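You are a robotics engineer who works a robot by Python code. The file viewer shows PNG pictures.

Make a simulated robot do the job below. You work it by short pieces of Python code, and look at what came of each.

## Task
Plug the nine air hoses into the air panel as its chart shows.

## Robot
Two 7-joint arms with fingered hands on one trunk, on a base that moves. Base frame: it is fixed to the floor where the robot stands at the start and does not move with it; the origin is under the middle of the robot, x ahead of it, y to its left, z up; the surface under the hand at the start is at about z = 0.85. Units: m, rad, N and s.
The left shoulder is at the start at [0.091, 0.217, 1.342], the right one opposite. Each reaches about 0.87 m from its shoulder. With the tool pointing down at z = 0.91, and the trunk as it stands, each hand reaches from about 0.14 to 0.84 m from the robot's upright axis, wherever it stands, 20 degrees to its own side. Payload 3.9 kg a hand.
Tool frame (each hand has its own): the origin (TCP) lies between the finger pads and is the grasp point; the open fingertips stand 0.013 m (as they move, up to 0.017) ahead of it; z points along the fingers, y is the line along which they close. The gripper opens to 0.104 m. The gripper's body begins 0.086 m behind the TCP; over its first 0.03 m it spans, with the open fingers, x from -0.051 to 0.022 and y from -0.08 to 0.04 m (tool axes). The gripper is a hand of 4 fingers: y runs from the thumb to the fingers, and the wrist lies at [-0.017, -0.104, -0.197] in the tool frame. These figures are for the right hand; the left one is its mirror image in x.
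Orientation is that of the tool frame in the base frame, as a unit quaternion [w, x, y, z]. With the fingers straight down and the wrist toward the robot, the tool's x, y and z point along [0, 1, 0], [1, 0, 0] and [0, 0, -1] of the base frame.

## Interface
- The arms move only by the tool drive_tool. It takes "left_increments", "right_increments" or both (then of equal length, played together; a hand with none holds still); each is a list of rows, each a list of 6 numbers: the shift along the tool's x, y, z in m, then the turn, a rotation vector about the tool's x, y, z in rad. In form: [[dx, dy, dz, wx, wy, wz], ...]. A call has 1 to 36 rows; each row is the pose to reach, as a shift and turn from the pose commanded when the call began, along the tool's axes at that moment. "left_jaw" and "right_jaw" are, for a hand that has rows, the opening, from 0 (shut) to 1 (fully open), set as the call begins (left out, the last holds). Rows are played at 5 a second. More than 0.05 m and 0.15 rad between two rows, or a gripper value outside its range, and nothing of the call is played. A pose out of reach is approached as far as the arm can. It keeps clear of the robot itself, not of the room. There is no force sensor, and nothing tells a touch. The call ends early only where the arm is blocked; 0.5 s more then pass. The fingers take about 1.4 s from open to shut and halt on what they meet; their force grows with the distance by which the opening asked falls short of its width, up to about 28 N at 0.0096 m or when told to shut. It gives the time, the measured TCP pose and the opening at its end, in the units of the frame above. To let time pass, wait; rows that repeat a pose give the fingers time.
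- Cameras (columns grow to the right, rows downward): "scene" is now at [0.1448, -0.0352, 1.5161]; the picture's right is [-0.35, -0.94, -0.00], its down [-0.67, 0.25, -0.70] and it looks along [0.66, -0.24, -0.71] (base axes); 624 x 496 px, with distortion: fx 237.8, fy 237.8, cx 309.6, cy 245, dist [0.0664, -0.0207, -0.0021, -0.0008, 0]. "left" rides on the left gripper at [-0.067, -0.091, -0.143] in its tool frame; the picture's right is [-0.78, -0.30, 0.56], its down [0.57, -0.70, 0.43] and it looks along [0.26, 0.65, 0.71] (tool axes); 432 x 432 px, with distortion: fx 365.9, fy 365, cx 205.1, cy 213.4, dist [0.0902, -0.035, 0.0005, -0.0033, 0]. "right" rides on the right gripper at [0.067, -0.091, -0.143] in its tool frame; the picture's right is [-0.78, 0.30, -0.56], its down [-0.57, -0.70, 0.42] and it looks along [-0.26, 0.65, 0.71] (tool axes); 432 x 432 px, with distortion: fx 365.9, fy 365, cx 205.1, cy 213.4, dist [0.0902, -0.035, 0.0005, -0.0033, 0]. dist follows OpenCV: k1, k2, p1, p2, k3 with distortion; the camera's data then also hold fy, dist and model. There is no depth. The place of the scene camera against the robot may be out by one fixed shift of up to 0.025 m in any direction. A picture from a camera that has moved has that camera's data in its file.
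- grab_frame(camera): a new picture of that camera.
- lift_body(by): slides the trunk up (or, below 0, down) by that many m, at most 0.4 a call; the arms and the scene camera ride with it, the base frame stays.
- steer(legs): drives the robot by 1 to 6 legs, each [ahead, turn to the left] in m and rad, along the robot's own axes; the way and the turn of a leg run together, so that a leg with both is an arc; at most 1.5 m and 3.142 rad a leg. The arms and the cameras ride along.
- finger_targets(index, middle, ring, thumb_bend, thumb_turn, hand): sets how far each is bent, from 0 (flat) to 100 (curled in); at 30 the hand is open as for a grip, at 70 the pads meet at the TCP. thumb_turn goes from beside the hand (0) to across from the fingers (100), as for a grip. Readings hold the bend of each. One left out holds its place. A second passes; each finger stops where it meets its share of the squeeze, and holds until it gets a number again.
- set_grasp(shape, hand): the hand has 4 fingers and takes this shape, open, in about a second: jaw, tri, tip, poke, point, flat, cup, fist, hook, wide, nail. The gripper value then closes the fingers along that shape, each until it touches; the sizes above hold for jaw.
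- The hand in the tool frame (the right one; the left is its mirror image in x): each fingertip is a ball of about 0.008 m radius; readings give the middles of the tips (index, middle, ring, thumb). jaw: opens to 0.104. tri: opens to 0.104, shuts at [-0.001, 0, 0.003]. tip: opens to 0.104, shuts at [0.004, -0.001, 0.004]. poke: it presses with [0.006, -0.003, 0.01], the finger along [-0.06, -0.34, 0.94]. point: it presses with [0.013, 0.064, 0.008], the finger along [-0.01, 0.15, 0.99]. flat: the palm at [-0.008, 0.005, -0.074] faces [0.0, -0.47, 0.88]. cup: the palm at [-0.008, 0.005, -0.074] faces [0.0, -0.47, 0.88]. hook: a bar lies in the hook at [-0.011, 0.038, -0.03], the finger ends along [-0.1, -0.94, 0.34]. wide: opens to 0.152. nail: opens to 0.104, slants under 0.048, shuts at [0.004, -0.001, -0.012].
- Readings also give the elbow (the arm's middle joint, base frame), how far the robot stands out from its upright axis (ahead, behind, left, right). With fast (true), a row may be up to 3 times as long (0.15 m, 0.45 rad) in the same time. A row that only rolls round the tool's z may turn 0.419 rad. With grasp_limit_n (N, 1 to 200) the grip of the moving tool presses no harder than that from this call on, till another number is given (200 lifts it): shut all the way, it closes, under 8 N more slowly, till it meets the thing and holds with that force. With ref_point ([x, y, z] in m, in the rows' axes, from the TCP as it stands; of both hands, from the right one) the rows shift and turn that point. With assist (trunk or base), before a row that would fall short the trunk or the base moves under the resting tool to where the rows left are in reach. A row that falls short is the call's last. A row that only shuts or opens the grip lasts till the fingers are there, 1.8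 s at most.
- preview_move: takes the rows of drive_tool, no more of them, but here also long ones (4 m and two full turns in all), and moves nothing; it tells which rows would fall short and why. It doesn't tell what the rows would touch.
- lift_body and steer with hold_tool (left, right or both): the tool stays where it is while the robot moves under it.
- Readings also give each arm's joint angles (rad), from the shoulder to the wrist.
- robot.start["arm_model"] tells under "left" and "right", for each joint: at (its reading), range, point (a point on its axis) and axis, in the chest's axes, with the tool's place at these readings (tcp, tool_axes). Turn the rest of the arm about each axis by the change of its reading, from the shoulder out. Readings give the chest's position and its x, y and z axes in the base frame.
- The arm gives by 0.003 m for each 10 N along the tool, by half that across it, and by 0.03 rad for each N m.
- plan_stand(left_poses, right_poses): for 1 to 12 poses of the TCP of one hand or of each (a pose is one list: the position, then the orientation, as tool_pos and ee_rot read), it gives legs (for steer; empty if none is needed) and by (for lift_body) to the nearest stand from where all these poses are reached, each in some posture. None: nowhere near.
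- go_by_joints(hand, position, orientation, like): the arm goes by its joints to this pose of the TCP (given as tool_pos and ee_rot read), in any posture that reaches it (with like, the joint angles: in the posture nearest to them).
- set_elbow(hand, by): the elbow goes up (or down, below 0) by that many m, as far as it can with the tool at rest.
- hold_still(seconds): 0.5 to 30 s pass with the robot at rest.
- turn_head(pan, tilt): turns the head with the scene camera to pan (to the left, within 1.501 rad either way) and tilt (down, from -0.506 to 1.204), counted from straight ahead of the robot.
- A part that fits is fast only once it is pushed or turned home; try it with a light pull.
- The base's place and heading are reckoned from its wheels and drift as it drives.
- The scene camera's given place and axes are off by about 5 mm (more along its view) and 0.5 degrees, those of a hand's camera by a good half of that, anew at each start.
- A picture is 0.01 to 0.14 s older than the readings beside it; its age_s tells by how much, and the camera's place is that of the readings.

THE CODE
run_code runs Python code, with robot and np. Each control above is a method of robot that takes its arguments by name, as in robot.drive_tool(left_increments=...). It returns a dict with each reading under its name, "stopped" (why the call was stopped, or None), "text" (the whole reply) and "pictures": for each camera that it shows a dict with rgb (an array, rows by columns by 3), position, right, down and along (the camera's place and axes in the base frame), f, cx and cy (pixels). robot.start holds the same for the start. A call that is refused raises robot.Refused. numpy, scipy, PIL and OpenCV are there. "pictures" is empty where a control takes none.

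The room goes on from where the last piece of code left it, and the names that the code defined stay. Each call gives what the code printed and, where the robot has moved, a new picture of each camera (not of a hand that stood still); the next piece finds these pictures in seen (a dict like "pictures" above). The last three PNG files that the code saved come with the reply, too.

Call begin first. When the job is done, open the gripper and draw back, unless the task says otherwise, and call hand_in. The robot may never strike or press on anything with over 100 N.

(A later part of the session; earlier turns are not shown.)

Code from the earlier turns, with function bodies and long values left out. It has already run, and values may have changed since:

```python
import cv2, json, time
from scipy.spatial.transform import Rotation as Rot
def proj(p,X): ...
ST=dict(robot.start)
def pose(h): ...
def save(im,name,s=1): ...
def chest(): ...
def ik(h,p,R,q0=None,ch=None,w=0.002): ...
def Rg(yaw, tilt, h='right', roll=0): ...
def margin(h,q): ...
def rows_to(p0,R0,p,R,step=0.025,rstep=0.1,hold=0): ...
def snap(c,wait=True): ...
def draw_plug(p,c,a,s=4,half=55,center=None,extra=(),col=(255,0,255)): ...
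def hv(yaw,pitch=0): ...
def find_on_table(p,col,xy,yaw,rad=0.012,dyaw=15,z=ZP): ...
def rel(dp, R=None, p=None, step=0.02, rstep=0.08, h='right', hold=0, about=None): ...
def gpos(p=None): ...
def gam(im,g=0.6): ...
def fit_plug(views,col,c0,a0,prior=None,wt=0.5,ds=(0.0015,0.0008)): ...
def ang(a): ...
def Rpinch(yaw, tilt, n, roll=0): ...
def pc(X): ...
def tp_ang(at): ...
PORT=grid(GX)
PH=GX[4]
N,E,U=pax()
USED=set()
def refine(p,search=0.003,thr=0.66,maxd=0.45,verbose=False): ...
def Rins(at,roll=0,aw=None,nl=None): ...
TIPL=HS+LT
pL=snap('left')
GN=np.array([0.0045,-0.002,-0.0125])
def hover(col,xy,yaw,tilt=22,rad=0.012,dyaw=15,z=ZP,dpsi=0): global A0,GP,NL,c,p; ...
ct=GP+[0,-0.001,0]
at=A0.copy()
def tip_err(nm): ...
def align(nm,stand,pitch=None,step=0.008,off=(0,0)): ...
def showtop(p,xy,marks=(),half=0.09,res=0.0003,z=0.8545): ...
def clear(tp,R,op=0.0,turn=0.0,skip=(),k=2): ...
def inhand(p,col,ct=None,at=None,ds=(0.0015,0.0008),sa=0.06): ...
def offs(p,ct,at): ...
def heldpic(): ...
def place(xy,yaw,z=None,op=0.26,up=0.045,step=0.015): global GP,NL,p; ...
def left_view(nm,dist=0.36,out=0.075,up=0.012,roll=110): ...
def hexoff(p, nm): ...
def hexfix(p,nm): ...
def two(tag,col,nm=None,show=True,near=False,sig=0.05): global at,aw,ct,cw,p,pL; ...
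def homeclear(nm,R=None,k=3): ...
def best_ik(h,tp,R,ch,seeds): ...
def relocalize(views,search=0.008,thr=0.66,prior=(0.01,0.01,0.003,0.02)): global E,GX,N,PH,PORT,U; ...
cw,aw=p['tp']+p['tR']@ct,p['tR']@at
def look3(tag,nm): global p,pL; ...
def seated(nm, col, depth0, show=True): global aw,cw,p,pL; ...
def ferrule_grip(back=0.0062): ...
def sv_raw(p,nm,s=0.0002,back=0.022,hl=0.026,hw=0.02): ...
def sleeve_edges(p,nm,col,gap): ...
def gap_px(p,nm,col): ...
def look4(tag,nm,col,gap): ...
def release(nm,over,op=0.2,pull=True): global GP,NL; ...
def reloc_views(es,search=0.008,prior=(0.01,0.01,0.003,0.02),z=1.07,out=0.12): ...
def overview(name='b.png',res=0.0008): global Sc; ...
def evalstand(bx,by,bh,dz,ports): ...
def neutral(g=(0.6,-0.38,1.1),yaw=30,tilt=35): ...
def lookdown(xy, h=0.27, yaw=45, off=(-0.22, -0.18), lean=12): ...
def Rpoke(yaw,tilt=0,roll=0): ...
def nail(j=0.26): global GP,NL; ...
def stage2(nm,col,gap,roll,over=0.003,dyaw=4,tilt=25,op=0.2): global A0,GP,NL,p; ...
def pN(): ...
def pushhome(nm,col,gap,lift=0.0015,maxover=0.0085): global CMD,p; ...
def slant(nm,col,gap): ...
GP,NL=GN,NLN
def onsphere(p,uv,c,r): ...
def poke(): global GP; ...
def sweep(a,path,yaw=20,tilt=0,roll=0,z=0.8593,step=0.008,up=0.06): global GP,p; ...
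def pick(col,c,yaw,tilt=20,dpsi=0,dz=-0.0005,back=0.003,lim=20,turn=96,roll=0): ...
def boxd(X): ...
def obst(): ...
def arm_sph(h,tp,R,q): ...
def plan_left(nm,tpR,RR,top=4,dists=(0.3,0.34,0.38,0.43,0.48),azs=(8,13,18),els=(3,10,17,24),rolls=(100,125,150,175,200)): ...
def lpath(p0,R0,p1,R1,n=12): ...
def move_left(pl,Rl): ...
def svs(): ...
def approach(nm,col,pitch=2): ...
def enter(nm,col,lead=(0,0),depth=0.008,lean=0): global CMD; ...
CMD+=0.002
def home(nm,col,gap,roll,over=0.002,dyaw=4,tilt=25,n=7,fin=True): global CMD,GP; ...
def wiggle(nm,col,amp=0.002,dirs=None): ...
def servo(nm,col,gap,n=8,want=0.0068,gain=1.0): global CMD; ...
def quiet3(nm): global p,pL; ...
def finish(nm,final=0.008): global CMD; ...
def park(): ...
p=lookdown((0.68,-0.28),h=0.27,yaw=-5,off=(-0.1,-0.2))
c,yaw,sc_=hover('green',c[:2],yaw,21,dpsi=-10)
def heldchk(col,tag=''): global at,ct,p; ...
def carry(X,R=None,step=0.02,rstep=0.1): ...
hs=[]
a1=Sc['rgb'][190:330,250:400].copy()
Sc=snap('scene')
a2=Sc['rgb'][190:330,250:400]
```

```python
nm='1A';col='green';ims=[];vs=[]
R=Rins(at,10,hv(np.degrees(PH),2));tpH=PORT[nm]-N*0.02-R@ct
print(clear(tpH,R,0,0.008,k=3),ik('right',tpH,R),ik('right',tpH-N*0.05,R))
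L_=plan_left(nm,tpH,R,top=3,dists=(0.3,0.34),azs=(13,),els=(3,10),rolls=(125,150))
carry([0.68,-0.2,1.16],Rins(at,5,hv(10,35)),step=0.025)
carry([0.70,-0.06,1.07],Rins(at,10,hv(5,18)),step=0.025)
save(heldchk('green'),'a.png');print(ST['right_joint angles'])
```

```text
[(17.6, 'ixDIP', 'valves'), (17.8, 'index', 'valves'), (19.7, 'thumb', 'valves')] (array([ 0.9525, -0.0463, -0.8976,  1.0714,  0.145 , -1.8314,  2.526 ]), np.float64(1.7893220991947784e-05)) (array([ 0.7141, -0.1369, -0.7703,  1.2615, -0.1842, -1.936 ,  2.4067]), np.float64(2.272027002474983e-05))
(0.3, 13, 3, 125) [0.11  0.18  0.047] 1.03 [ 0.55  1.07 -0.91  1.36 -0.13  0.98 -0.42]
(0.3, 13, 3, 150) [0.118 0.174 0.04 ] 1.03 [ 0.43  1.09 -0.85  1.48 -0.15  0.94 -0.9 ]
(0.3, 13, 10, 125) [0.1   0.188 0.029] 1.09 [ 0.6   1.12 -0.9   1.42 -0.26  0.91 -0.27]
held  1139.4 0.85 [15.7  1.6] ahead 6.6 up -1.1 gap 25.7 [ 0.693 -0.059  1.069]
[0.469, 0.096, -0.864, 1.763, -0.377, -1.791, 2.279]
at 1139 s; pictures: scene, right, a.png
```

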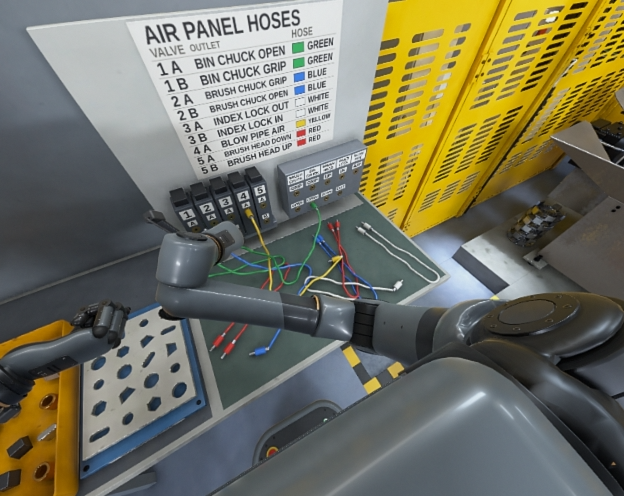

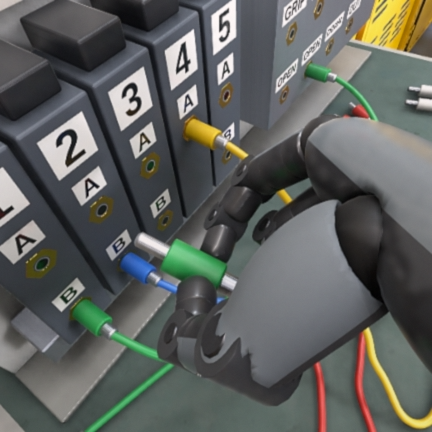

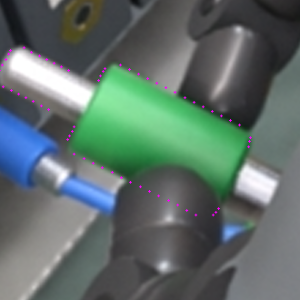

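```python
def two(tag,col,nm=None,show=True,near=False,sig=0.05):
    global p,pL,ct,at,cw,aw,DELTA,DRIFT
    p=snap('right');pL=snap('left',False);g0=gpos(p);t0=ct+TIPL*at
    if near:
        U0=set(USED);USED.add(nm);p,n1=refine(p);pL,n2=refine(pL,search=0.002,thr=0.72);USED.clear();USED.update(U0)
        p,n1=hexfix(p,nm);pL,n2=hexfix(pL,nm)
    else: p,n1=refine(p);pL,n2=refine(pL)
    DELTA=gpos(p)-g0
    a0=p['tR']@at;c0=p['tp']+p['tR']@ct
    pr=(lambda c,a:0.02*(np.sum((a-a0)**2)/sig**2+np.sum((c-c0)**2)/0.0012**2)) if sig else None
    cw,aw,sc_=fit_plug([p,pL],col,c0,a0,pr)
    ct,at=p['tR'].T@(cw-p['tp']),p['tR'].T@aw
    d=p['tR']@(ct+TIPL*at-t0);DRIFT=np.array([d@E,d[2]])
    print(tag,ST['t'],n1,n2,'tip',np.round(tip_err(nm)*1e3,1) if nm else pc(cw+TIPL*aw),'dir',ang(aw)-[np.round(np.degrees(PH),1),0],'sc',round(sc_,2),tp_ang(at),offs(p,ct,at),'drift',(DRIFT*1e3).round(1))
    if show:
        ex=[PORT[nm]] if nm else []
        ims.append(np.vstack([draw_plug(p,cw,aw,half=55,s=3,center=(180,265),extra=ex),gam(draw_plug(pL,cw,aw,s=5,half=33,center=proj(pL,cw+0.004*aw),extra=ex))]))
    return sc_
def approach(nm,col,pitch=2):
    align(nm,0.013,pitch,0.012)
    two('near',col,nm,near=True,show=False);d1=DRIFT.copy()
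    d=ang(aw)-[np.degrees(PH),pitch]
    align(nm,0.0045,pitch if abs(d[0])>2.5 else None,0.005,off=-0.5*np.clip(d1,-0.001,0.002))
    sc_=two('mouth',col,nm,near=True,show=False);svs()
    print('clear in',clear(p['tp']+N*(-tip_err(nm)[0]+0.008),p['tR'],0,0.008,k=3))
    lead=np.clip((d1+2*DRIFT)/3*0.7,-0.0008,0.0015)
    return sc_,lead
def enter(nm,col,lead=(0,0),gapT=0.0075,lean=0,n=5):
    global CMD,CA,N0
    e=tip_err(nm)+np.r_[0,lead];N0=pN()-DELTA@N-e[0]
    m=(p['tips'][0]+p['tips'][3])/2;CA=ct-((ct-m)@at)*at
    s=max(-e[0]-0.002,0)
    rel(-e[1]*E-e[2]*U+N*s,None,p,step=0.004)
    rel(N*(-e[0]-s+0.003),None,p,step=0.003);CMD=N0+0.003;quiet3(nm)
    return enter2(nm,col,gapT,lean,n)
def enter2(nm,col,gapT=0.0075,lean=0,n=5):
    global CMD
    for i in range(n+1):
        d=p['tp']+DELTA+p['tR']@CA-PORT[nm];lat=np.array([d@E,d[2]]);g=gap_px(p,nm,col);over=CMD-pN()
        print('  in: gap',g,'depth %.1f over %.1f'%((pN()-N0)*1e3,over*1e3),'lat',(lat*1e3).round(1),clear(p['tp']+DELTA,p['tR'],0,0.008,k=1))
        if i==0 and over>0.0022: print('  missed?');return None
        if (g is not None and g/1e3<=gapT+0.0005) or pN()-N0>0.0095 or i==n: break
        want=0.0025 if np.abs(lat).max()>0.002 else 0.005
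        st=np.clip(want-over,-0.002,0.004);lat=np.clip(lat,-0.006,0.006)
        R=Rot.from_rotvec(E*np.radians(lean if i==0 else 0)).as_matrix()@p['tR']
        rel(N*st-E*lat[0]-U*lat[1],R,p,step=0.0025,rstep=0.04,about=CA);CMD+=st;quiet3(nm)
    return g
R=Rins(at,10,hv(np.degrees(PH),6))
carry(PORT[nm]-N*(TIPL+0.035),R,step=0.015)
move_left(*L_[0][:2])
two('standoff',col,nm,sig=0,show=False);print(homeclear(nm),ST['right_joint angles'])
sc_,lead=approach(nm,col,3);e=tip_err(nm)
if sc_>0.9 and np.hypot(e[1],e[2])<0.0025: g=enter(nm,col,lead)
save(np.vstack(vs[:2]+vs[2:][-2:]),'a.png',1.0)
```

```text
left direct [0.11  0.18  0.028]
standoff 1143.2 2 0 tip [-36.    0.2   1.4] dir [-0.6  1.2] sc 1.49 [20.5  2.7] ahead 5.7 up 0.0 gap 25.7 drift [-0.2 -1.7]
[(10.4, 'index', 'valves'), (10.9, 'ixDIP', 'valves'), (11.2, 'thumb', 'valves')] [0.791, -0.082, -0.848, 1.241, -0.04, -1.951, 2.524]
near 1144.7 1.1 None tip [-13.    0.5  -1.3] dir [1.2 2.4] sc 1.4 [20.8  2. ] ahead 6.0 up -1.4 gap 25.7 drift [-0.1 -1.7]
mouth 1146.2 1.1 None tip [-4.4 -0.4  0.2] dir [1.9 3.3] sc 1.44 [20.1  1.1] ahead 6.1 up -2.0 gap 25.7 drift [-0.3 -0.1]
clear in [(17.5, 'index', 'valves'), (17.9, 'ixDIP', 'valves'), (18.9, 'thumb', 'valves')]
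  in: gap 13.0 depth 2.4 over 0.6 lat [ 0.2 -1.6] [(23.2, 'index', 'valves')]
  in: gap 10.2 depth 5.4 over 1.6 lat [ 1.4 -0.6] [(20.2, 'index', 'valves')]
  in: gap 6.6 depth 9.0 over 1.4 lat [0.5 0.3] [(16.6, 'index', 'valves')]
at 1151 s; pictures: scene, right, left, a.png
```

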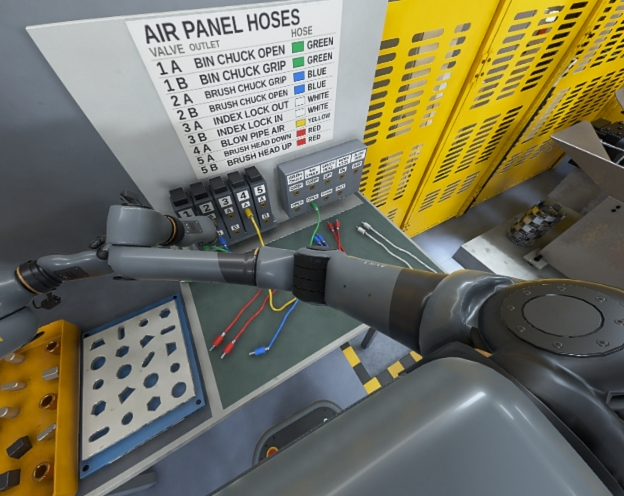

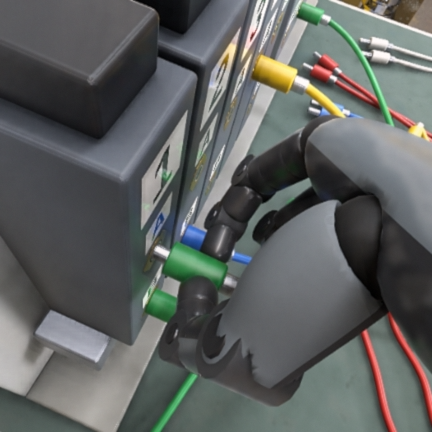

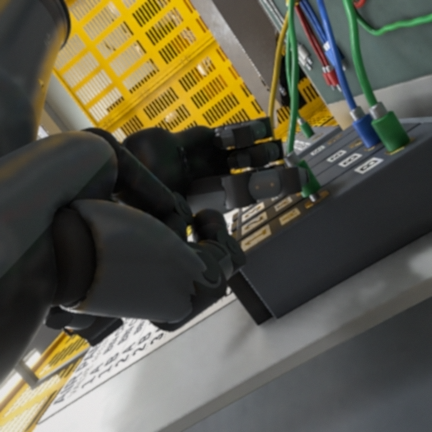

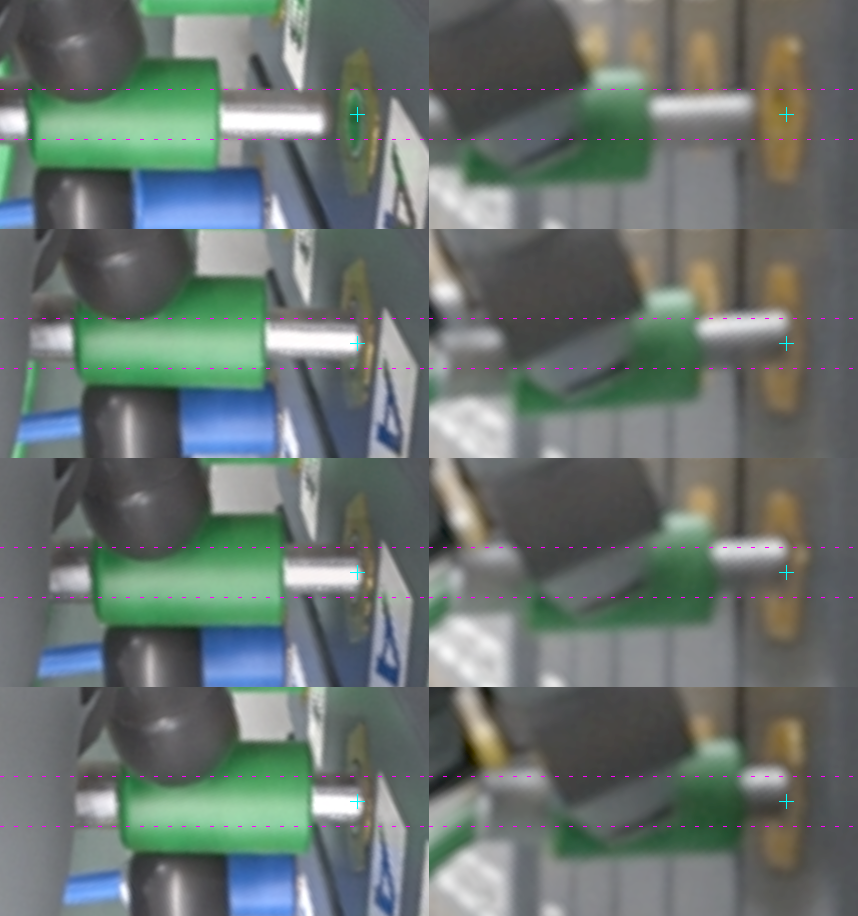

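```python
def drive_home(nm,col,n=7):
    global CMD
    last=None;W=[U,-E,-2*U,2*E];wi=0;off=np.zeros(3)
    for i in range(n+1):
        d=p['tp']+DELTA+p['tR']@CA-PORT[nm];lat=np.array([d@E,d[2]]);g=gap_px(p,nm,col);over=CMD-pN()
        cl=clear(p['tp']+DELTA,p['tR'],0,0.008,k=1)
        print('  home: gap',g,'depth %.1f over %.1f'%((pN()-N0)*1e3,over*1e3),'lat',(lat*1e3).round(1),slant(nm,col,max(g or 0,0)/1e3)[0].round(1),cl)
        if g is None or (g<0.9 and over>0.0045): return g is not None
        if i==n or (pN()-N0)*1e3+g>19 or cl[0][0]<0.5: return False
        dl=-(E*lat[0]+U*lat[1])*0.7 if wi==0 and g>1 else np.zeros(3)
        if last is not None and pN()-last<0.0005 and over>0.005 and g>=0.9: dl=W[wi%4]*0.002;wi+=1;print('   wiggle')
        last=pN();st=np.clip(0.0068-over,0,0.004)
        rel(N*st+dl,None,p,step=0.0025);CMD+=st;quiet3(nm)
vs=[]
ok=drive_home(nm,col);print(ok)
save(np.vstack(vs[-3:]),'a.png',1.0)
```

```text
home: gap 6.6 depth 9.0 over 1.4 lat [0.5 0.3] [-2.8  2.5] [(16.6, 'index', 'valves')]
  home: gap 5.6 depth 10.6 over 3.8 lat [-0. -0.] [-3.   3.4] [(15.0, 'index', 'valves')]
  home: gap 4.6 depth 15.1 over 2.3 lat [0.3 1.1] [-6.   2.3] [(10.5, 'index', 'valves')]
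False
at 1154 s; pictures: scene, right, a.png
```

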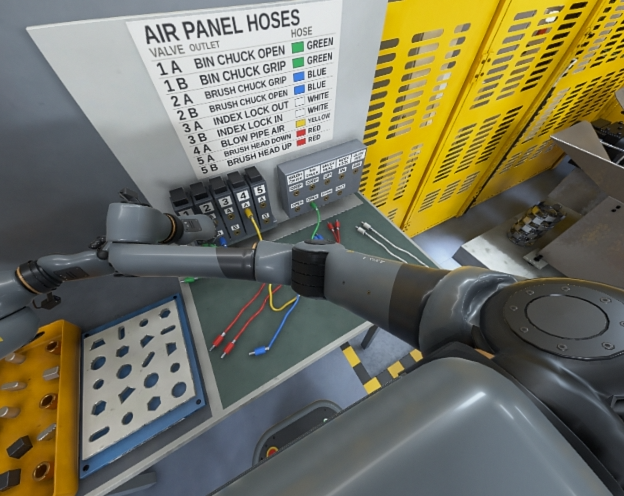

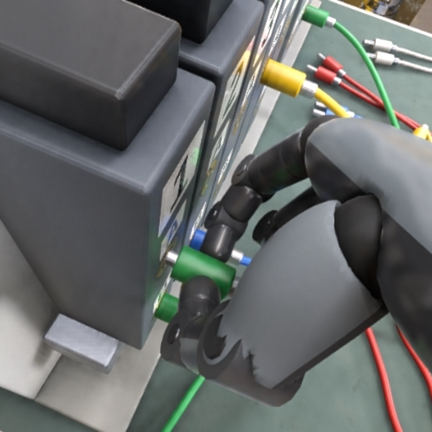

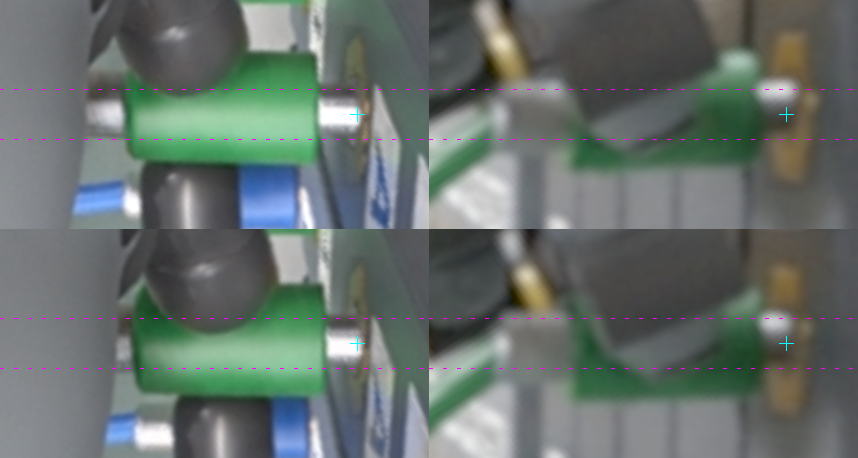

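```python
def s2opts(nm,gap,rolls=(0,10,20),dyaws=(4,12),tilts=(25,32)):
    o=[]
    for roll in rolls:
      for dyaw in dyaws:
        for tilt in tilts:
            R,_=Rpinch(np.degrees(PH)+dyaw,tilt,[0.0085,0.025,0.0008],roll)
            q,e=ik('right',PORT[nm]-N*(gap+0.034)-R@GN,R);cl=min(clear(PORT[nm]-N*0.031-R@GN,R,0,0,k=1)+clear(PORT[nm]-N*(gap+0.033)-R@GN,R,0.002,0,k=1))
            print(roll,dyaw,tilt,'m %.2f'%margin('right',q),q[5:].round(2),round(e,4),cl)
print(ST['right_joint angles']);s2opts(nm,0.005)
```

```text
[1.009, -0.017, -0.983, 1.045, 0.237, -1.805, 2.616]
0 4 25 m 0.10 [-1.91  2.82] 0.0 (21.2, 'thIP', 'valves')
0 4 32 m 0.14 [-1.87  2.83] 0.0 (22.2, 'thIP', 'valves')
0 12 25 m 0.12 [-1.89  2.68] 0.0 (21.1, 'index', 'valves')
0 12 32 m 0.18 [-1.82  2.69] 0.0 (21.1, 'index', 'valves')
10 4 25 m 0.12 [-1.89  2.79] 0.0 (20.3, 'thIP', 'valves')
10 4 32 m 0.17 [-1.84  2.81] 0.0 (21.3, 'thIP', 'valves')
10 12 25 m 0.14 [-1.86  2.67] 0.0 (21.2, 'index', 'valves')
10 12 32 m 0.21 [-1.8   2.69] 0.0 (21.2, 'index', 'valves')
20 4 25 m 0.15 [-1.86  2.79] 0.0 (19.3, 'thIP', 'valves')
20 4 32 m 0.19 [-1.8   2.81] 0.0 (20.3, 'thIP', 'valves')
20 12 25 m 0.18 [-1.83  2.69] 0.0 (21.3, 'index', 'valves')
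20 12 32 m 0.24 [-1.77  2.69] 0.0 (21.3, 'index', 'valves')
at 1154 s; pictures: none, as the robot has not moved
```

```python
vs=[];ims=[]
ok=home(nm,col,0.005,15,dyaw=12,tilt=28)
print(ok,ST['right_joint angles']);save(np.vstack(vs[:1]+vs[-3:]),'a.png',1.0)
```

```text
clear home [(23.2, 'index', 'valves'), (26.5, 'ixDIP', 'valves'), (26.6, 'thIP', 'valves')]
seated gap 4.8 dir [-1.7 -1.9] sc 1.08 0 0
grip pinch [-36.9  -2.2  -0.3] [ 0.0081  0.0119 -0.0127  0.001  -0.0061 -0.0146] cam [-0.026  -0.0327  1.1832]
  gap 4.2 over 0.0 lean [-4.1 -0.9] pinch -36.9 0.133 0.036 0.154
  gap 3.4 over 3.1 lean [-2.9  0.8] pinch -36.0 0.134 0.039 0.157
  gap 0.0 over 3.6 lean [-2.5 -1. ] pinch -32.6 0.127 0.041 0.158
  gap 0.0 over 6.6 lean [-1.7 -1.3] pinch -32.4 0.124 0.045 0.158
final pinch [-32.1  -4.2   0.6] [ 0.0085  0.0135 -0.0127  0.0013 -0.0062 -0.0146] cam [-0.0202 -0.0343  1.1841]
pull pinch [-34.8  -6.7  -0.4] [ 0.0081  0.0098 -0.0118 -0.0006 -0.003  -0.0164] cam [-0.0238 -0.0366  1.1831]
free pinch [-76.4  -1.5  63.2] [ 0.0084  0.0199 -0.0109  0.001  -0.022  -0.0132] cam [-0.0673 -0.0301  1.2462]
True [0.981, 0.168, -0.948, 1.524, 0.497, -2.011, 2.957]
at 1175 s; pictures: scene, right, a.png
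```

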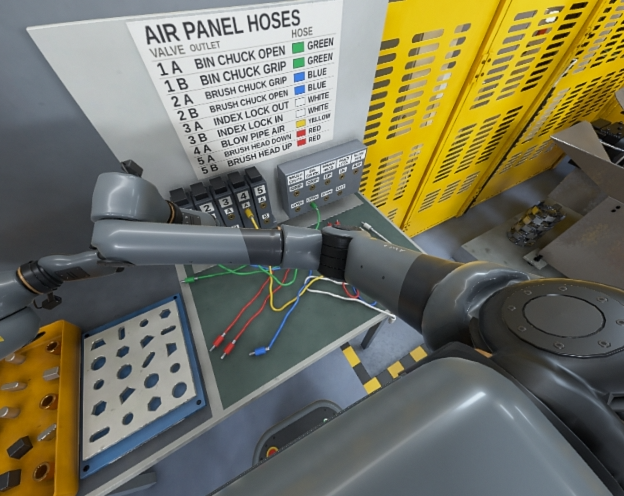

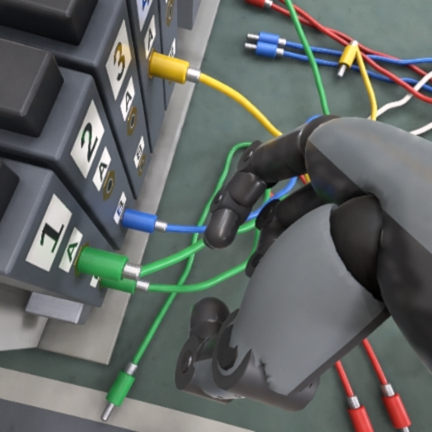

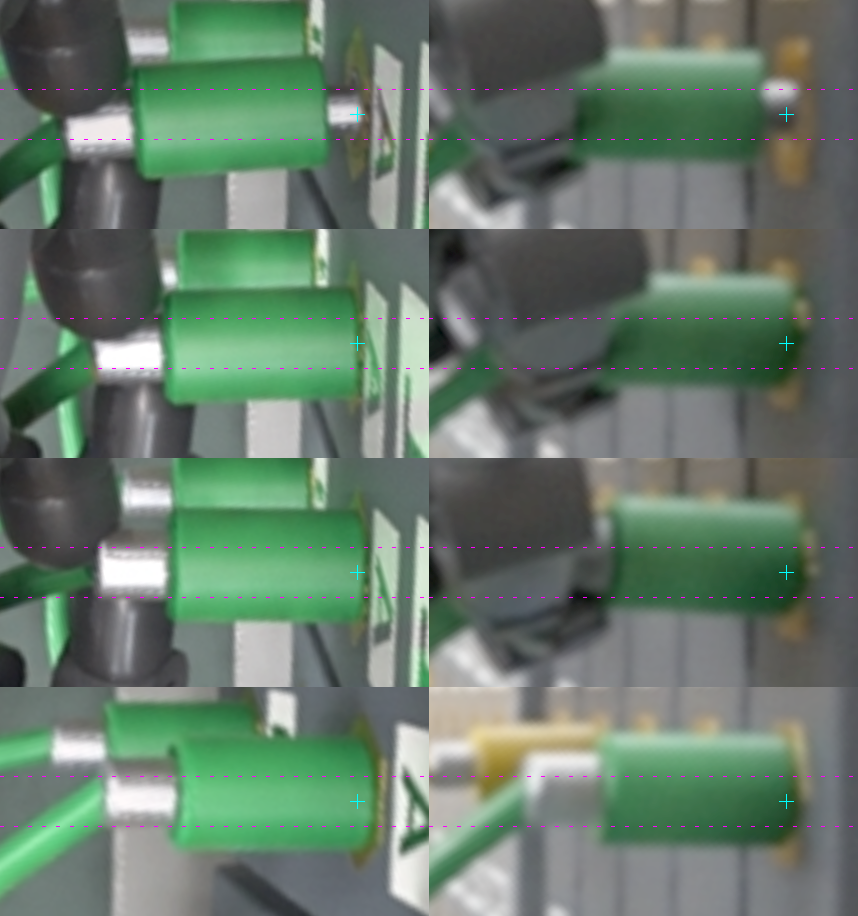

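```python
park()
rel([-0.06,-0.10,0.02],Rg(20,35),about=GP,step=0.03,rstep=0.12);neutral();overview()
```

```text
left direct [0.119 0.144 0.083]
[0.194, 1.892, -0.962, 2.456, 0.949, 0.548, -1.497]
ik [-0.07  0.54 -0.03  2.27  0.18 -1.34  1.38] 0.0
[-0.082, 0.565, -0.04, 2.276, 0.187, -1.325, 1.405] [0.1319, -0.3447, 1.0756]
at 1185 s; pictures: scene, right, left, b.png
```

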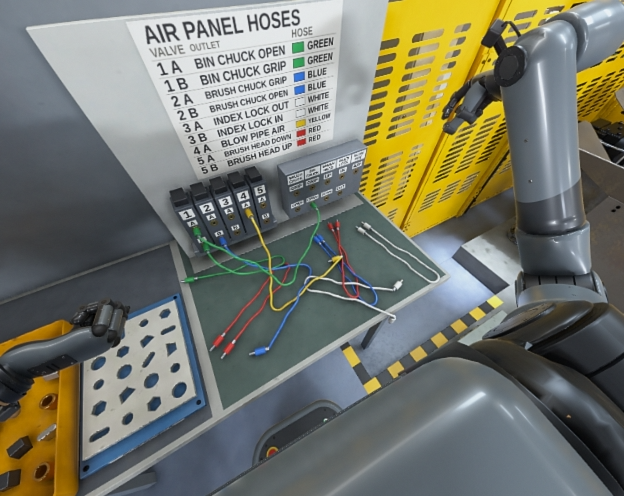

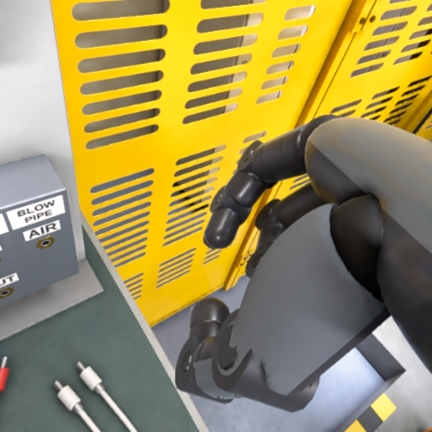

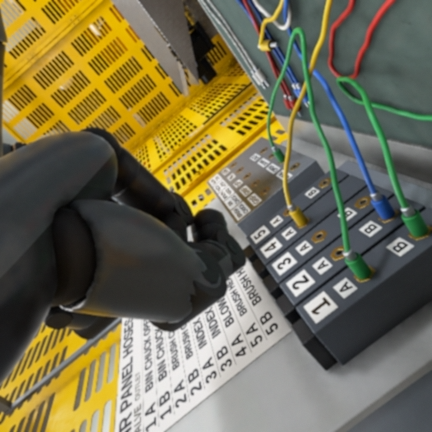

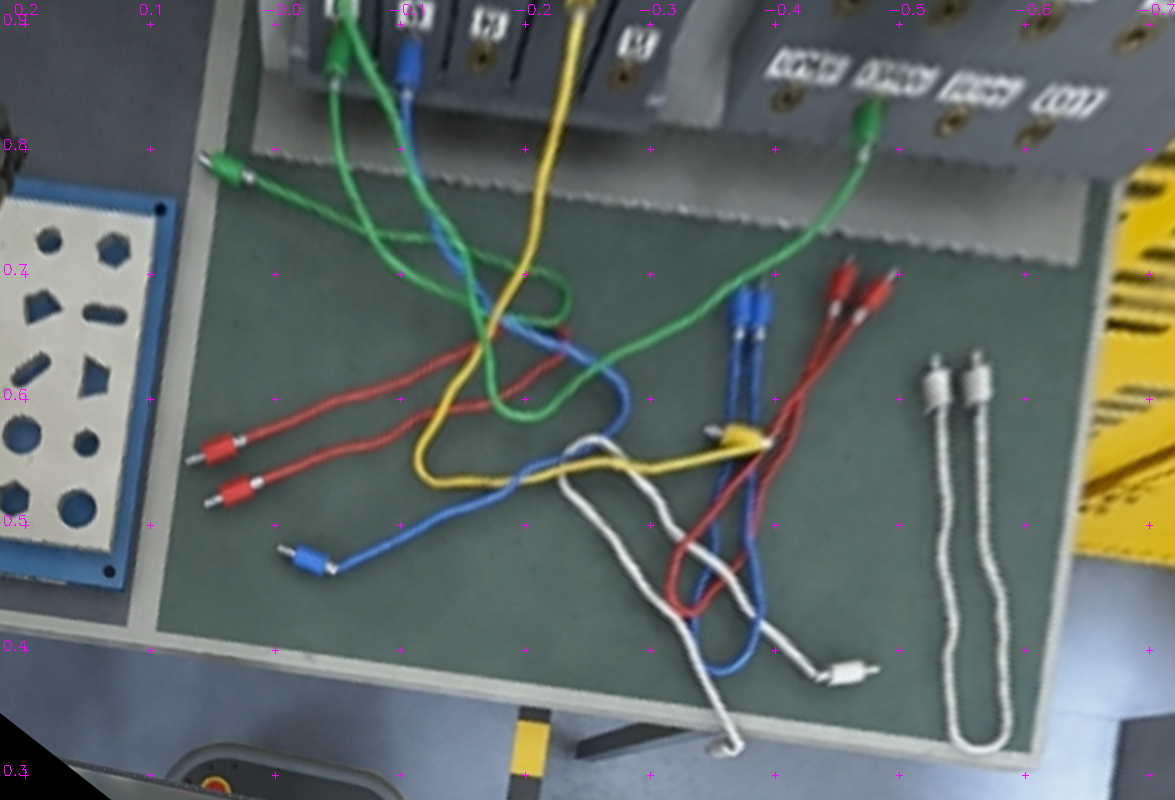

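```python
neutral((0.5,-0.2,1.05),55,25)
c,yaw,sc_=hover('blue',(0.473,-0.027),68,19,dpsi=12)
save(showtop(p,c[:2],half=0.07,marks=[c]),'b.png')
if sc_>0.6: pick('blue',c,yaw,19,dpsi=12,back=0.0055,lim=26)
```

```text
ik [-0.51 -0.39 -0.42  2.5  -0.34 -1.36  0.37] 0.0057
Traceback (most recent call last):
  File "code148", line 1, in <module>
    neutral((0.5,-0.2,1.05),55,25)
    ~~~~~~~^^^^^^^^^^^^^^^^^^^^^^^
  File "code91", line 6, in neutral
    R=Rg(yaw,tilt);goj('right',np.array(g)-R@GP,R,q0=QN);print(ST['right_joint angles'],ST['right_elbow'])
                   ~~~^^^^^^^^^^^^^^^^^^^^^^^^^^^^^^^^^^
  File "code7", line 10, in goj
    return upd(robot.go_by_joints(hand=h,position=[float(v) for v in p],orientation=R2q(R),like=[float(v) for v in q]))
               ~~~~~~~~~~~~~~~~~~^^^^^^^^^^^^^^^^^^^^^^^^^^^^^^^^^^^^^^^^^^^^^^^^^^^^^^^^^^^^^^^^^^^^^^^^^^^^^^^^^^^^^
Refused: it found no way there; nothing moved
at 1185 s; pictures: scene
```

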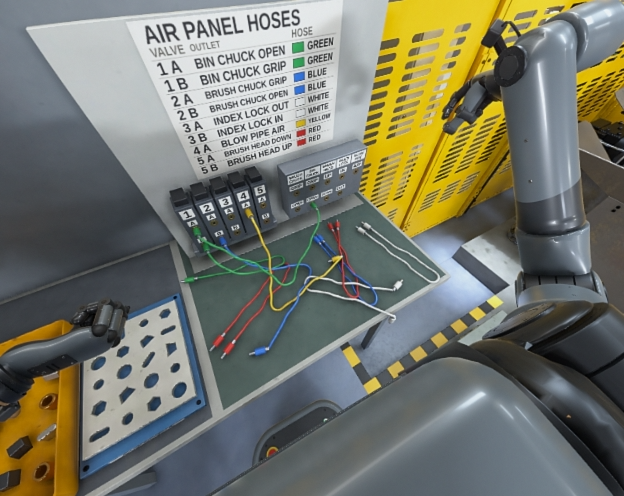

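```python
neutral((0.58,-0.3,1.03),45,25)
def prev(tp,R,h='right'):
    p0,R0=pose(h);rows=rows_to(p0,R0,tp,R,0.045,0.14)
    r=robot.preview_move(**{h+'_increments':rows});return r['text'][:600]
c=np.array([0.473,-0.027,0.859])
for y_ in(60,80):
    R,_=Rpinch(y_,19,NL)
    for dz in(0,0.08):
        ch=chest();q,e=ik('right',c-R@GP,R,ch=(ch[0]+[0,0,dz],ch[1]));print(y_,dz,q.round(2),round(e,4),margin('right',q).round(2))
    print(prev(c+[0,0,0.045]-0.03*hv(68)-R@GP,R))
```

```text
ik [-0.15  0.47 -0.23  2.28  0.08 -1.3   1.17] 0.0
[-0.152, 0.504, -0.239, 2.285, 0.096, -1.299, 1.197] [0.1166, -0.3184, 1.0634]
60 0 [-0.3   0.26 -1.04  1.9  -0.73 -1.26  1.79] 0.0 0.61
60 0.08 [-0.26  0.25 -1.04  1.63 -0.76 -1.08  1.97] 0.0 0.65
every row is in reach
right fingertips at the last pose, as now bent (base frame): [[0.48, -0.065, 0.902], [0.443, -0.072, 0.93], [0.426, -0.084, 0.931], [0.444, -0.042, 0.904]]
80 0 [-0.22  0.44 -1.05  2.   -0.5  -1.09  1.53] 0.0 0.51
80 0.08 [-0.19  0.4  -1.06  1.72 -0.58 -0.89  1.69] 0.0 0.8
every row is in reach
right fingertips at the last pose, as now bent (base frame): [[0.483, -0.058, 0.902], [0.451, -0.077, 0.93], [0.438, -0.094, 0.931], [0.441, -0.048, 0.904]]
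at 1188 s; pictures: scene, right
```

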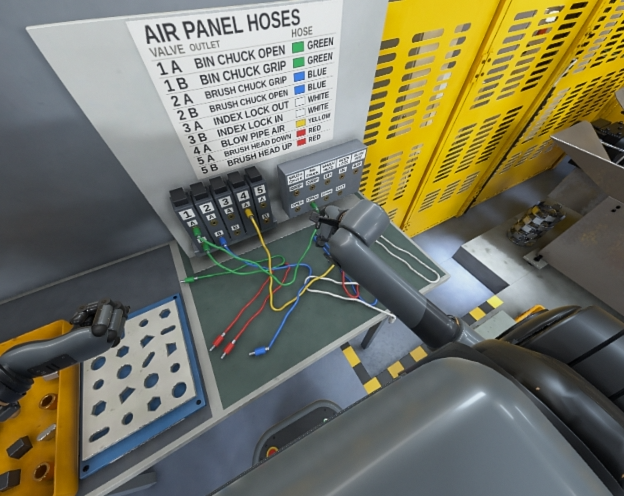

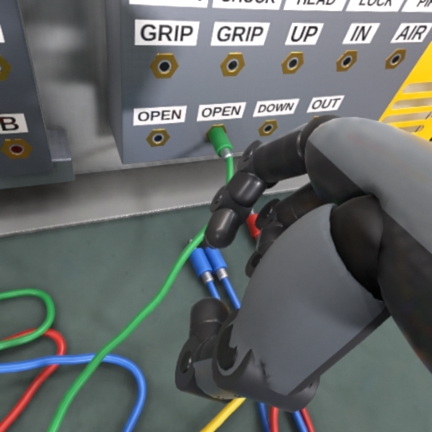

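```python
rel([-0.05,0.08,-0.08],Rpinch(65,19,NL)[0],about=GP,step=0.03)
c,yaw,sc_=hover('blue',(0.473,-0.027),68,19,dpsi=12)
save(showtop(p,c[:2],half=0.07,marks=[c]),'b.png')
if sc_>0.6: pick('blue',c,yaw,19,dpsi=12,back=0.0055,lim=26)
```

```text
hover [ 0.4682 -0.0232  0.859 ] 67.4 0.76 [-0.386, 0.41, -0.923, 2.185, -0.466, -1.112, 1.304]
clear [(247.5, 'ixPIP', '2B'), (251.1, 'ixPIP', '1B')] 0.52
down 0.79 [-0.0056 -0.0003 -0.0003] [-0.37, 0.326, -0.958, 1.991, -0.574, -1.026, 1.393]
held 0.81 [ 17.4  -1.9 -12.2] [ 3.7 14.8] ahead 6.2 up -0.2 gap 27.2 0.012
[ 0.0076  0.0089 -0.0127  0.0157 -0.0171 -0.0129]
at 1200 s; pictures: scene, right, b.png, a.png
```

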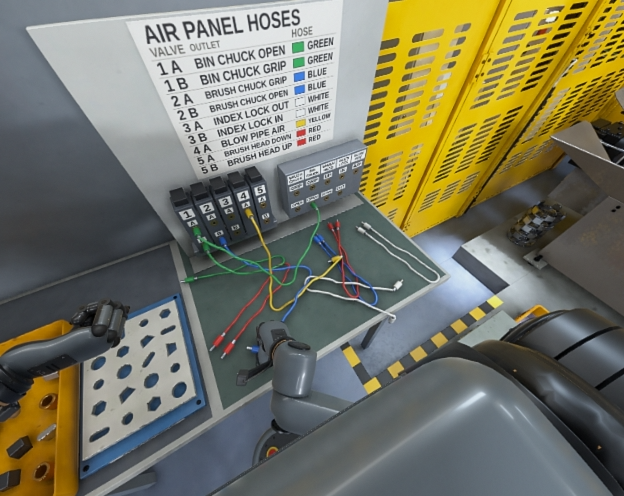

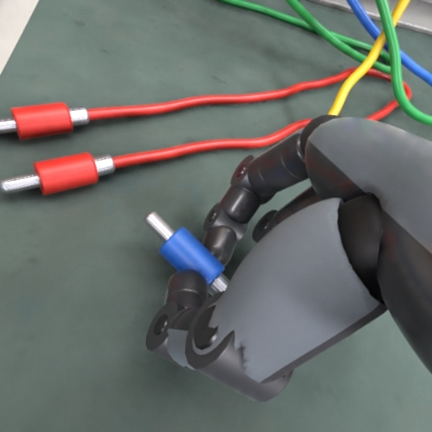

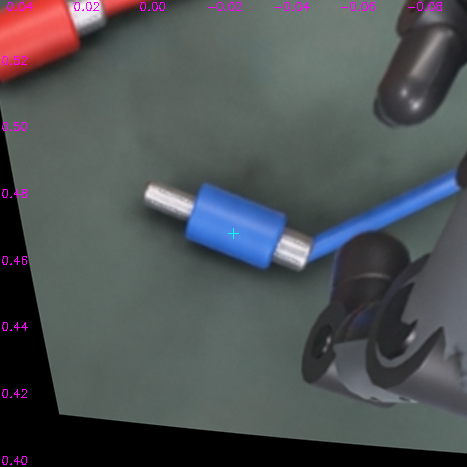

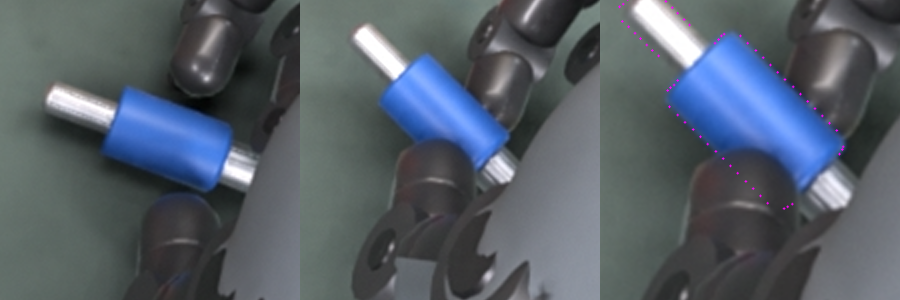

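```python
nm='c1b';col='blue';hs=[]
carry([0.50,-0.06,0.93],Rins(at,0,hv(65,25)),step=0.015)
carry([0.56,-0.16,1.04],Rins(at,0,hv(45,35)));hs.append(heldchk(col))
carry([0.62,-0.30,1.06],Rins(at,0,hv(10,30)));hs.append(heldchk(col))
Sc=snap('scene',False);save(np.hstack(hs),'a.png');save(Sc['rgb'][200:400,200:420],'b.png',3)
for roll in(0,8,15):
    R=Rins(at,roll,hv(np.degrees(PH),3));tpH=PORT[nm]-N*0.02-R@ct;print(roll,clear(tpH,R,0,0.008,k=3))
```

```text
held  1204.1 0.85 [ 5.9 16.8] ahead 6.5 up -0.6 gap 27.2 [ 0.554 -0.167  1.034]
held  1206.7 0.83 [ 5.  15.5] ahead 6.5 up -0.8 gap 27.2 [ 0.611 -0.3    1.054]
0 [(-1.2, 'cam', 'valves'), (9.5, 'ixPIP', 'outlets'), (11.2, 'cam', 'caps')]
8 [(2.3, 'cam', 'valves'), (6.2, 'ixPIP', 'c2b'), (9.1, 'ixPIP', 'outlets')]
15 [(-0.7, 'ixPIP', 'c2b'), (8.8, 'ixPIP', 'outlets'), (10.1, 'midPIP', 'c2b')]
at 1207 s; pictures: scene, right, a.png, b.png
```

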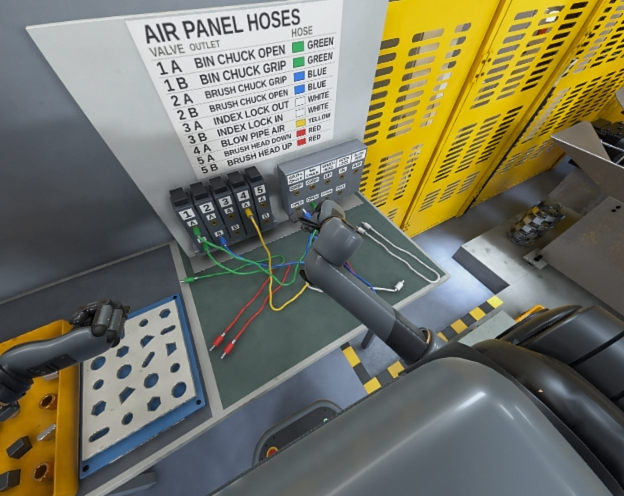

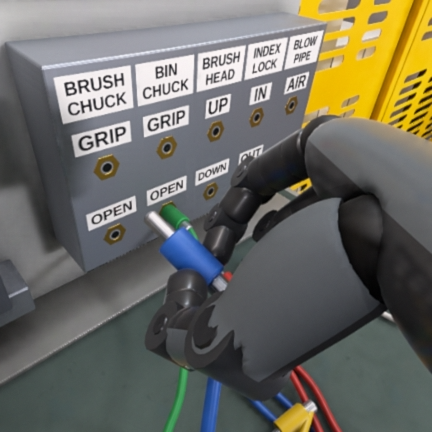

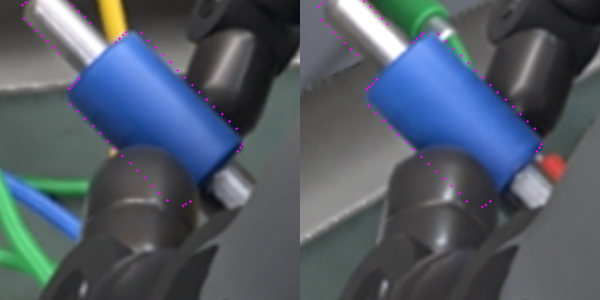

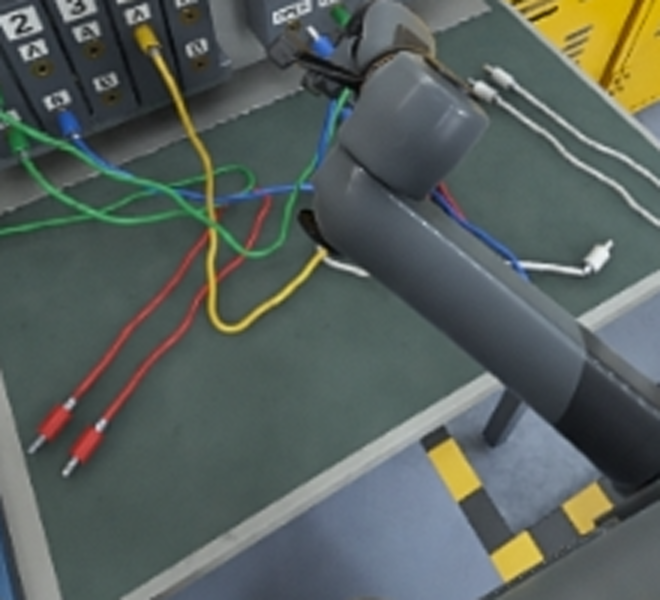

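```python
APEX={'1A':(0.585,-0.19),'4A':(0.56,-0.12),'c2b':(0.59,-0.22),'2B':(0.64,-0.2),'1B':(0.67,-0.13)}
def obst():
    rig=[];soft=[]
    for u in USED:
        rig+=[PORT[u]-N*s for s in(0.008,0.02,0.032)]
        a=PORT[u]-N*0.037;b=np.r_[APEX[u],0.86] if u in APEX else np.r_[(a-N*0.17)[:2],0.86]
        soft+=[a+(b-a)*t for t in np.linspace(0.05,1,14)]
    return np.array(rig),np.array(soft)
def goto(nm,col,roll,pitch,stand=0.04,**kw):
    global R,L_
    R=Rins(at,roll,hv(np.degrees(PH),pitch));tpH=PORT[nm]+N*0.008-R@(ct+TIPL*at)
    print('clear at 8mm',clear(tpH,R,0,0.008,k=3),'margin %.2f'%margin('right',ik('right',tpH-N*0.04,R)[0]))
    L_=plan_left(nm,tpH,R,top=2,**kw)
    if not L_: print('no left pose');return False
    carry(PORT[nm]-N*stand-TIPL*(R@at),R,step=0.015)
    move_left(*L_[0][:2])
    sc_=two('standoff',col,nm,sig=0,show=True);print(ST['right_joint angles'])
    return sc_
vs=[];ims=[]
sc_=goto(nm,col,9,7,azs=(10,14,18),els=(5,12,19))
save(np.hstack(ims),'b.png',0.7)
```

```text
clear at 8mm [(2.0, 'ixPIP', 'c2b'), (10.4, 'ixPIP', 'outlets'), (10.9, 'ixDIP', 'c2b')] margin 0.47
(0.3, 18, 5, 175) [0.048 0.011 0.049] 0.69 [ 0.51  0.28 -1.    1.23 -0.45  0.36 -1.44]
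(0.3, 18, 12, 175) [0.043 0.022 0.034] 0.77 [ 0.63  0.37 -1.08  1.29 -0.67  0.26 -1.07]
left direct [0.048 0.011 0.048]
standoff 1212.9 1 2 tip [-42.4   3.   -7.1] dir [-5.3 -2.7] sc 1.37 [14.5 21.5] ahead 6.3 up -0.7 gap 26.5 drift [ 3.2 -6.1]
[0.291, 0.225, -0.283, 1.557, -0.258, -1.55, 1.628]
at 1213 s; pictures: scene, right, left, b.png
```

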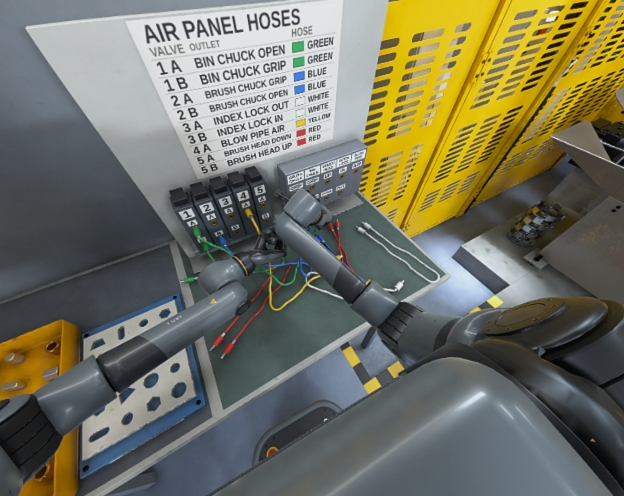

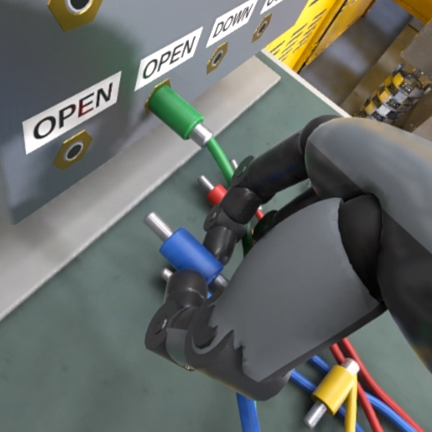

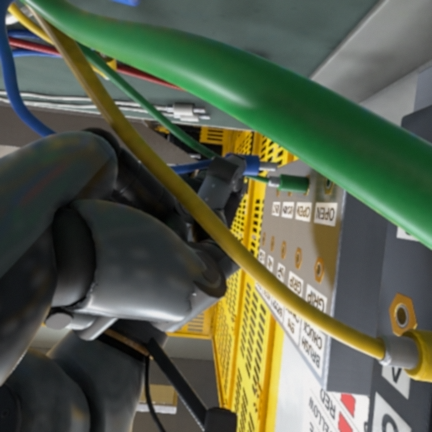

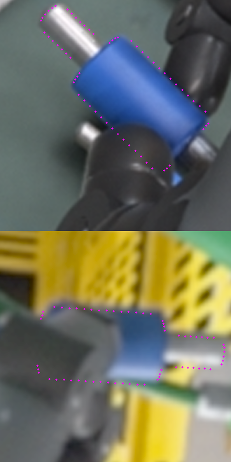

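```python
def bestroll(nm,pitch=2,rolls=range(-10,31,5),depth=0.008):
    o=[]
    for roll in rolls:
        R=Rins(at,roll,hv(np.degrees(PH),pitch));tpH=PORT[nm]+N*depth-R@(ct+TIPL*at)
        o.append((min(clear(tpH,R,0,0.008,k=1)+clear(tpH-N*0.012,R,0,0.008,k=1)),roll))
    print(o);return max(o,key=lambda t:min(t[0][0],10)-0.02*abs(t[1]-10))[1]
def insert(nm,col,roll=None,pitch=2,lean=0):
    global R
    if roll is not None:
        R=Rins(at,roll,hv(np.degrees(PH),pitch));rel(PORT[nm]-N*0.013-(cw+TIPL*aw),R,p,about=ct+TIPL*at,step=0.012)
    else: align(nm,0.013,pitch,0.012)
    two('near',col,nm,near=True,show=False);d1=DRIFT.copy()
    d=ang(aw)-[np.degrees(PH),pitch]
    align(nm,0.0045,pitch if abs(d[0])>2.5 else None,0.005)
    sc_=two('mouth',col,nm,near=True,show=False);svs();e=tip_err(nm)
    cl=clear(p['tp']+N*(-e[0]+0.007),p['tR'],0,0.008,k=2);print('clear in',cl)
    lead=np.clip(DRIFT*0.7,-0.0008,0.0015)*(np.sign(d1)==np.sign(DRIFT))
    if sc_>0.9 and np.hypot(e[1],e[2])<0.003 and cl[0][0]>-1: return enter(nm,col,lead,lean=lean)
roll=bestroll(nm)
g=insert(nm,col,roll)
save(np.vstack(vs[:2]+vs[2:][-2:]),'a.png',1.0)
```

```text
[((7.5, 'ixPIP', 'outlets'), -10), ((7.4, 'ixPIP', 'outlets'), -5), ((7.2, 'ixPIP', 'outlets'), 0), ((7.1, 'ixPIP', 'outlets'), 5), ((2.6, 'ixPIP', 'c2b'), 10), ((-2.3, 'ixPIP', 'c2b'), 15), ((-7.2, 'ixPIP', 'c2b'), 20), ((-9.0, 'ixPIP', 'c2b'), 25), ((-9.0, 'ixPIP', 'c2b'), 30)]
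near 1214.5 0.1 None tip [-11.6  -0.1  -0.5] dir [0.6 1.6] sc 1.49 [14.6 21.1] ahead 6.4 up -0.4 gap 26.5 drift [-0.4  0.3]
mouth 1215.9 0.0 None tip [-5.1 -0.2  0.4] dir [0.6 2.3] sc 1.43 [13.8 21.3] ahead 6.3 up -0.3 gap 26.5 drift [-0.1  0.5]
clear in [(8.1, 'ixPIP', 'outlets'), (11.2, 'ixDIP', 'outlets')]
  in: gap 15.6 depth -0.1 over 3.1 lat [ 0.9 -0.3] [(12.9, 'ixDIP', 'c2b')]
  missed?
at 1219 s; pictures: scene, right, a.png
```

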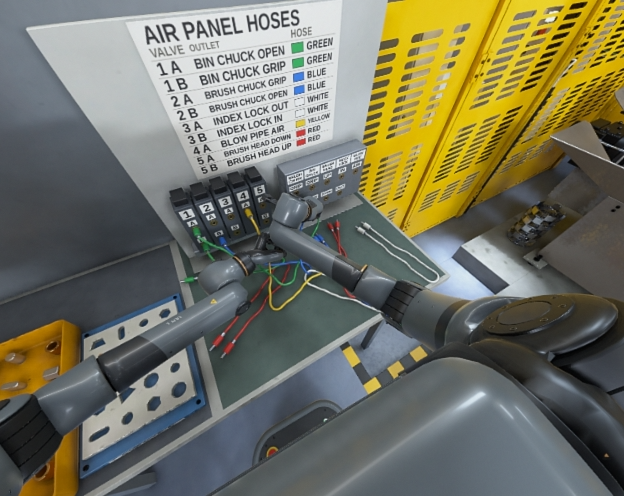

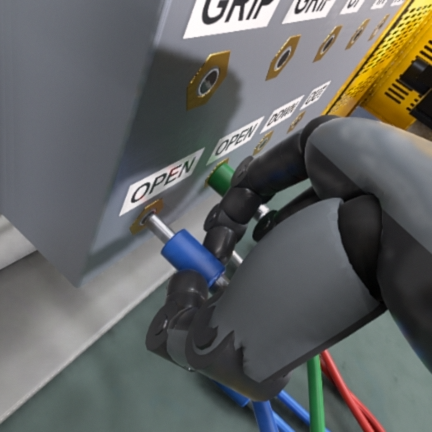

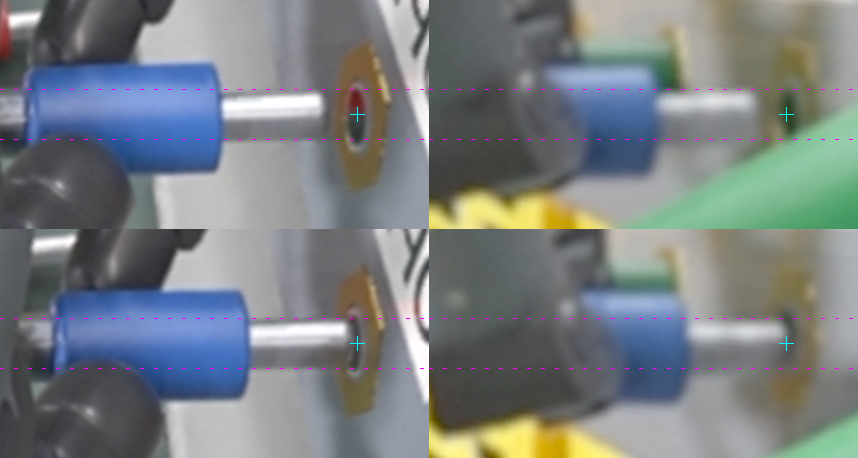

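```python
def retry(nm,col,dE,dU,lean=0):
    global CMD
    rel(N*(N0-0.002-CMD),None,p,step=0.004);rel(E*dE+U*dU+N*0.0005,None,p,step=0.002);quiet3(nm)
    rel(N*0.0045,None,p,step=0.002);CMD=N0+0.003;quiet3(nm)
    return enter2(nm,col,lean=lean)
vs=[]
g=retry(nm,col,0,0.001)
save(np.vstack(vs[:2]+vs[2:][-2:]),'a.png',1.0)
```

```text
in: gap 11.4 depth 3.2 over -0.2 lat [0.6 0.1] [(12.0, 'ixPIP', 'outlets')]
  in: gap 9.6 depth 5.6 over 1.4 lat [ 0.2 -0.4] [(9.5, 'ixPIP', 'outlets')]
  in: gap 5.2 depth 9.8 over 0.8 lat [-0.2 -0.7] [(5.3, 'ixPIP', 'outlets')]
at 1224 s; pictures: scene, right, a.png
```

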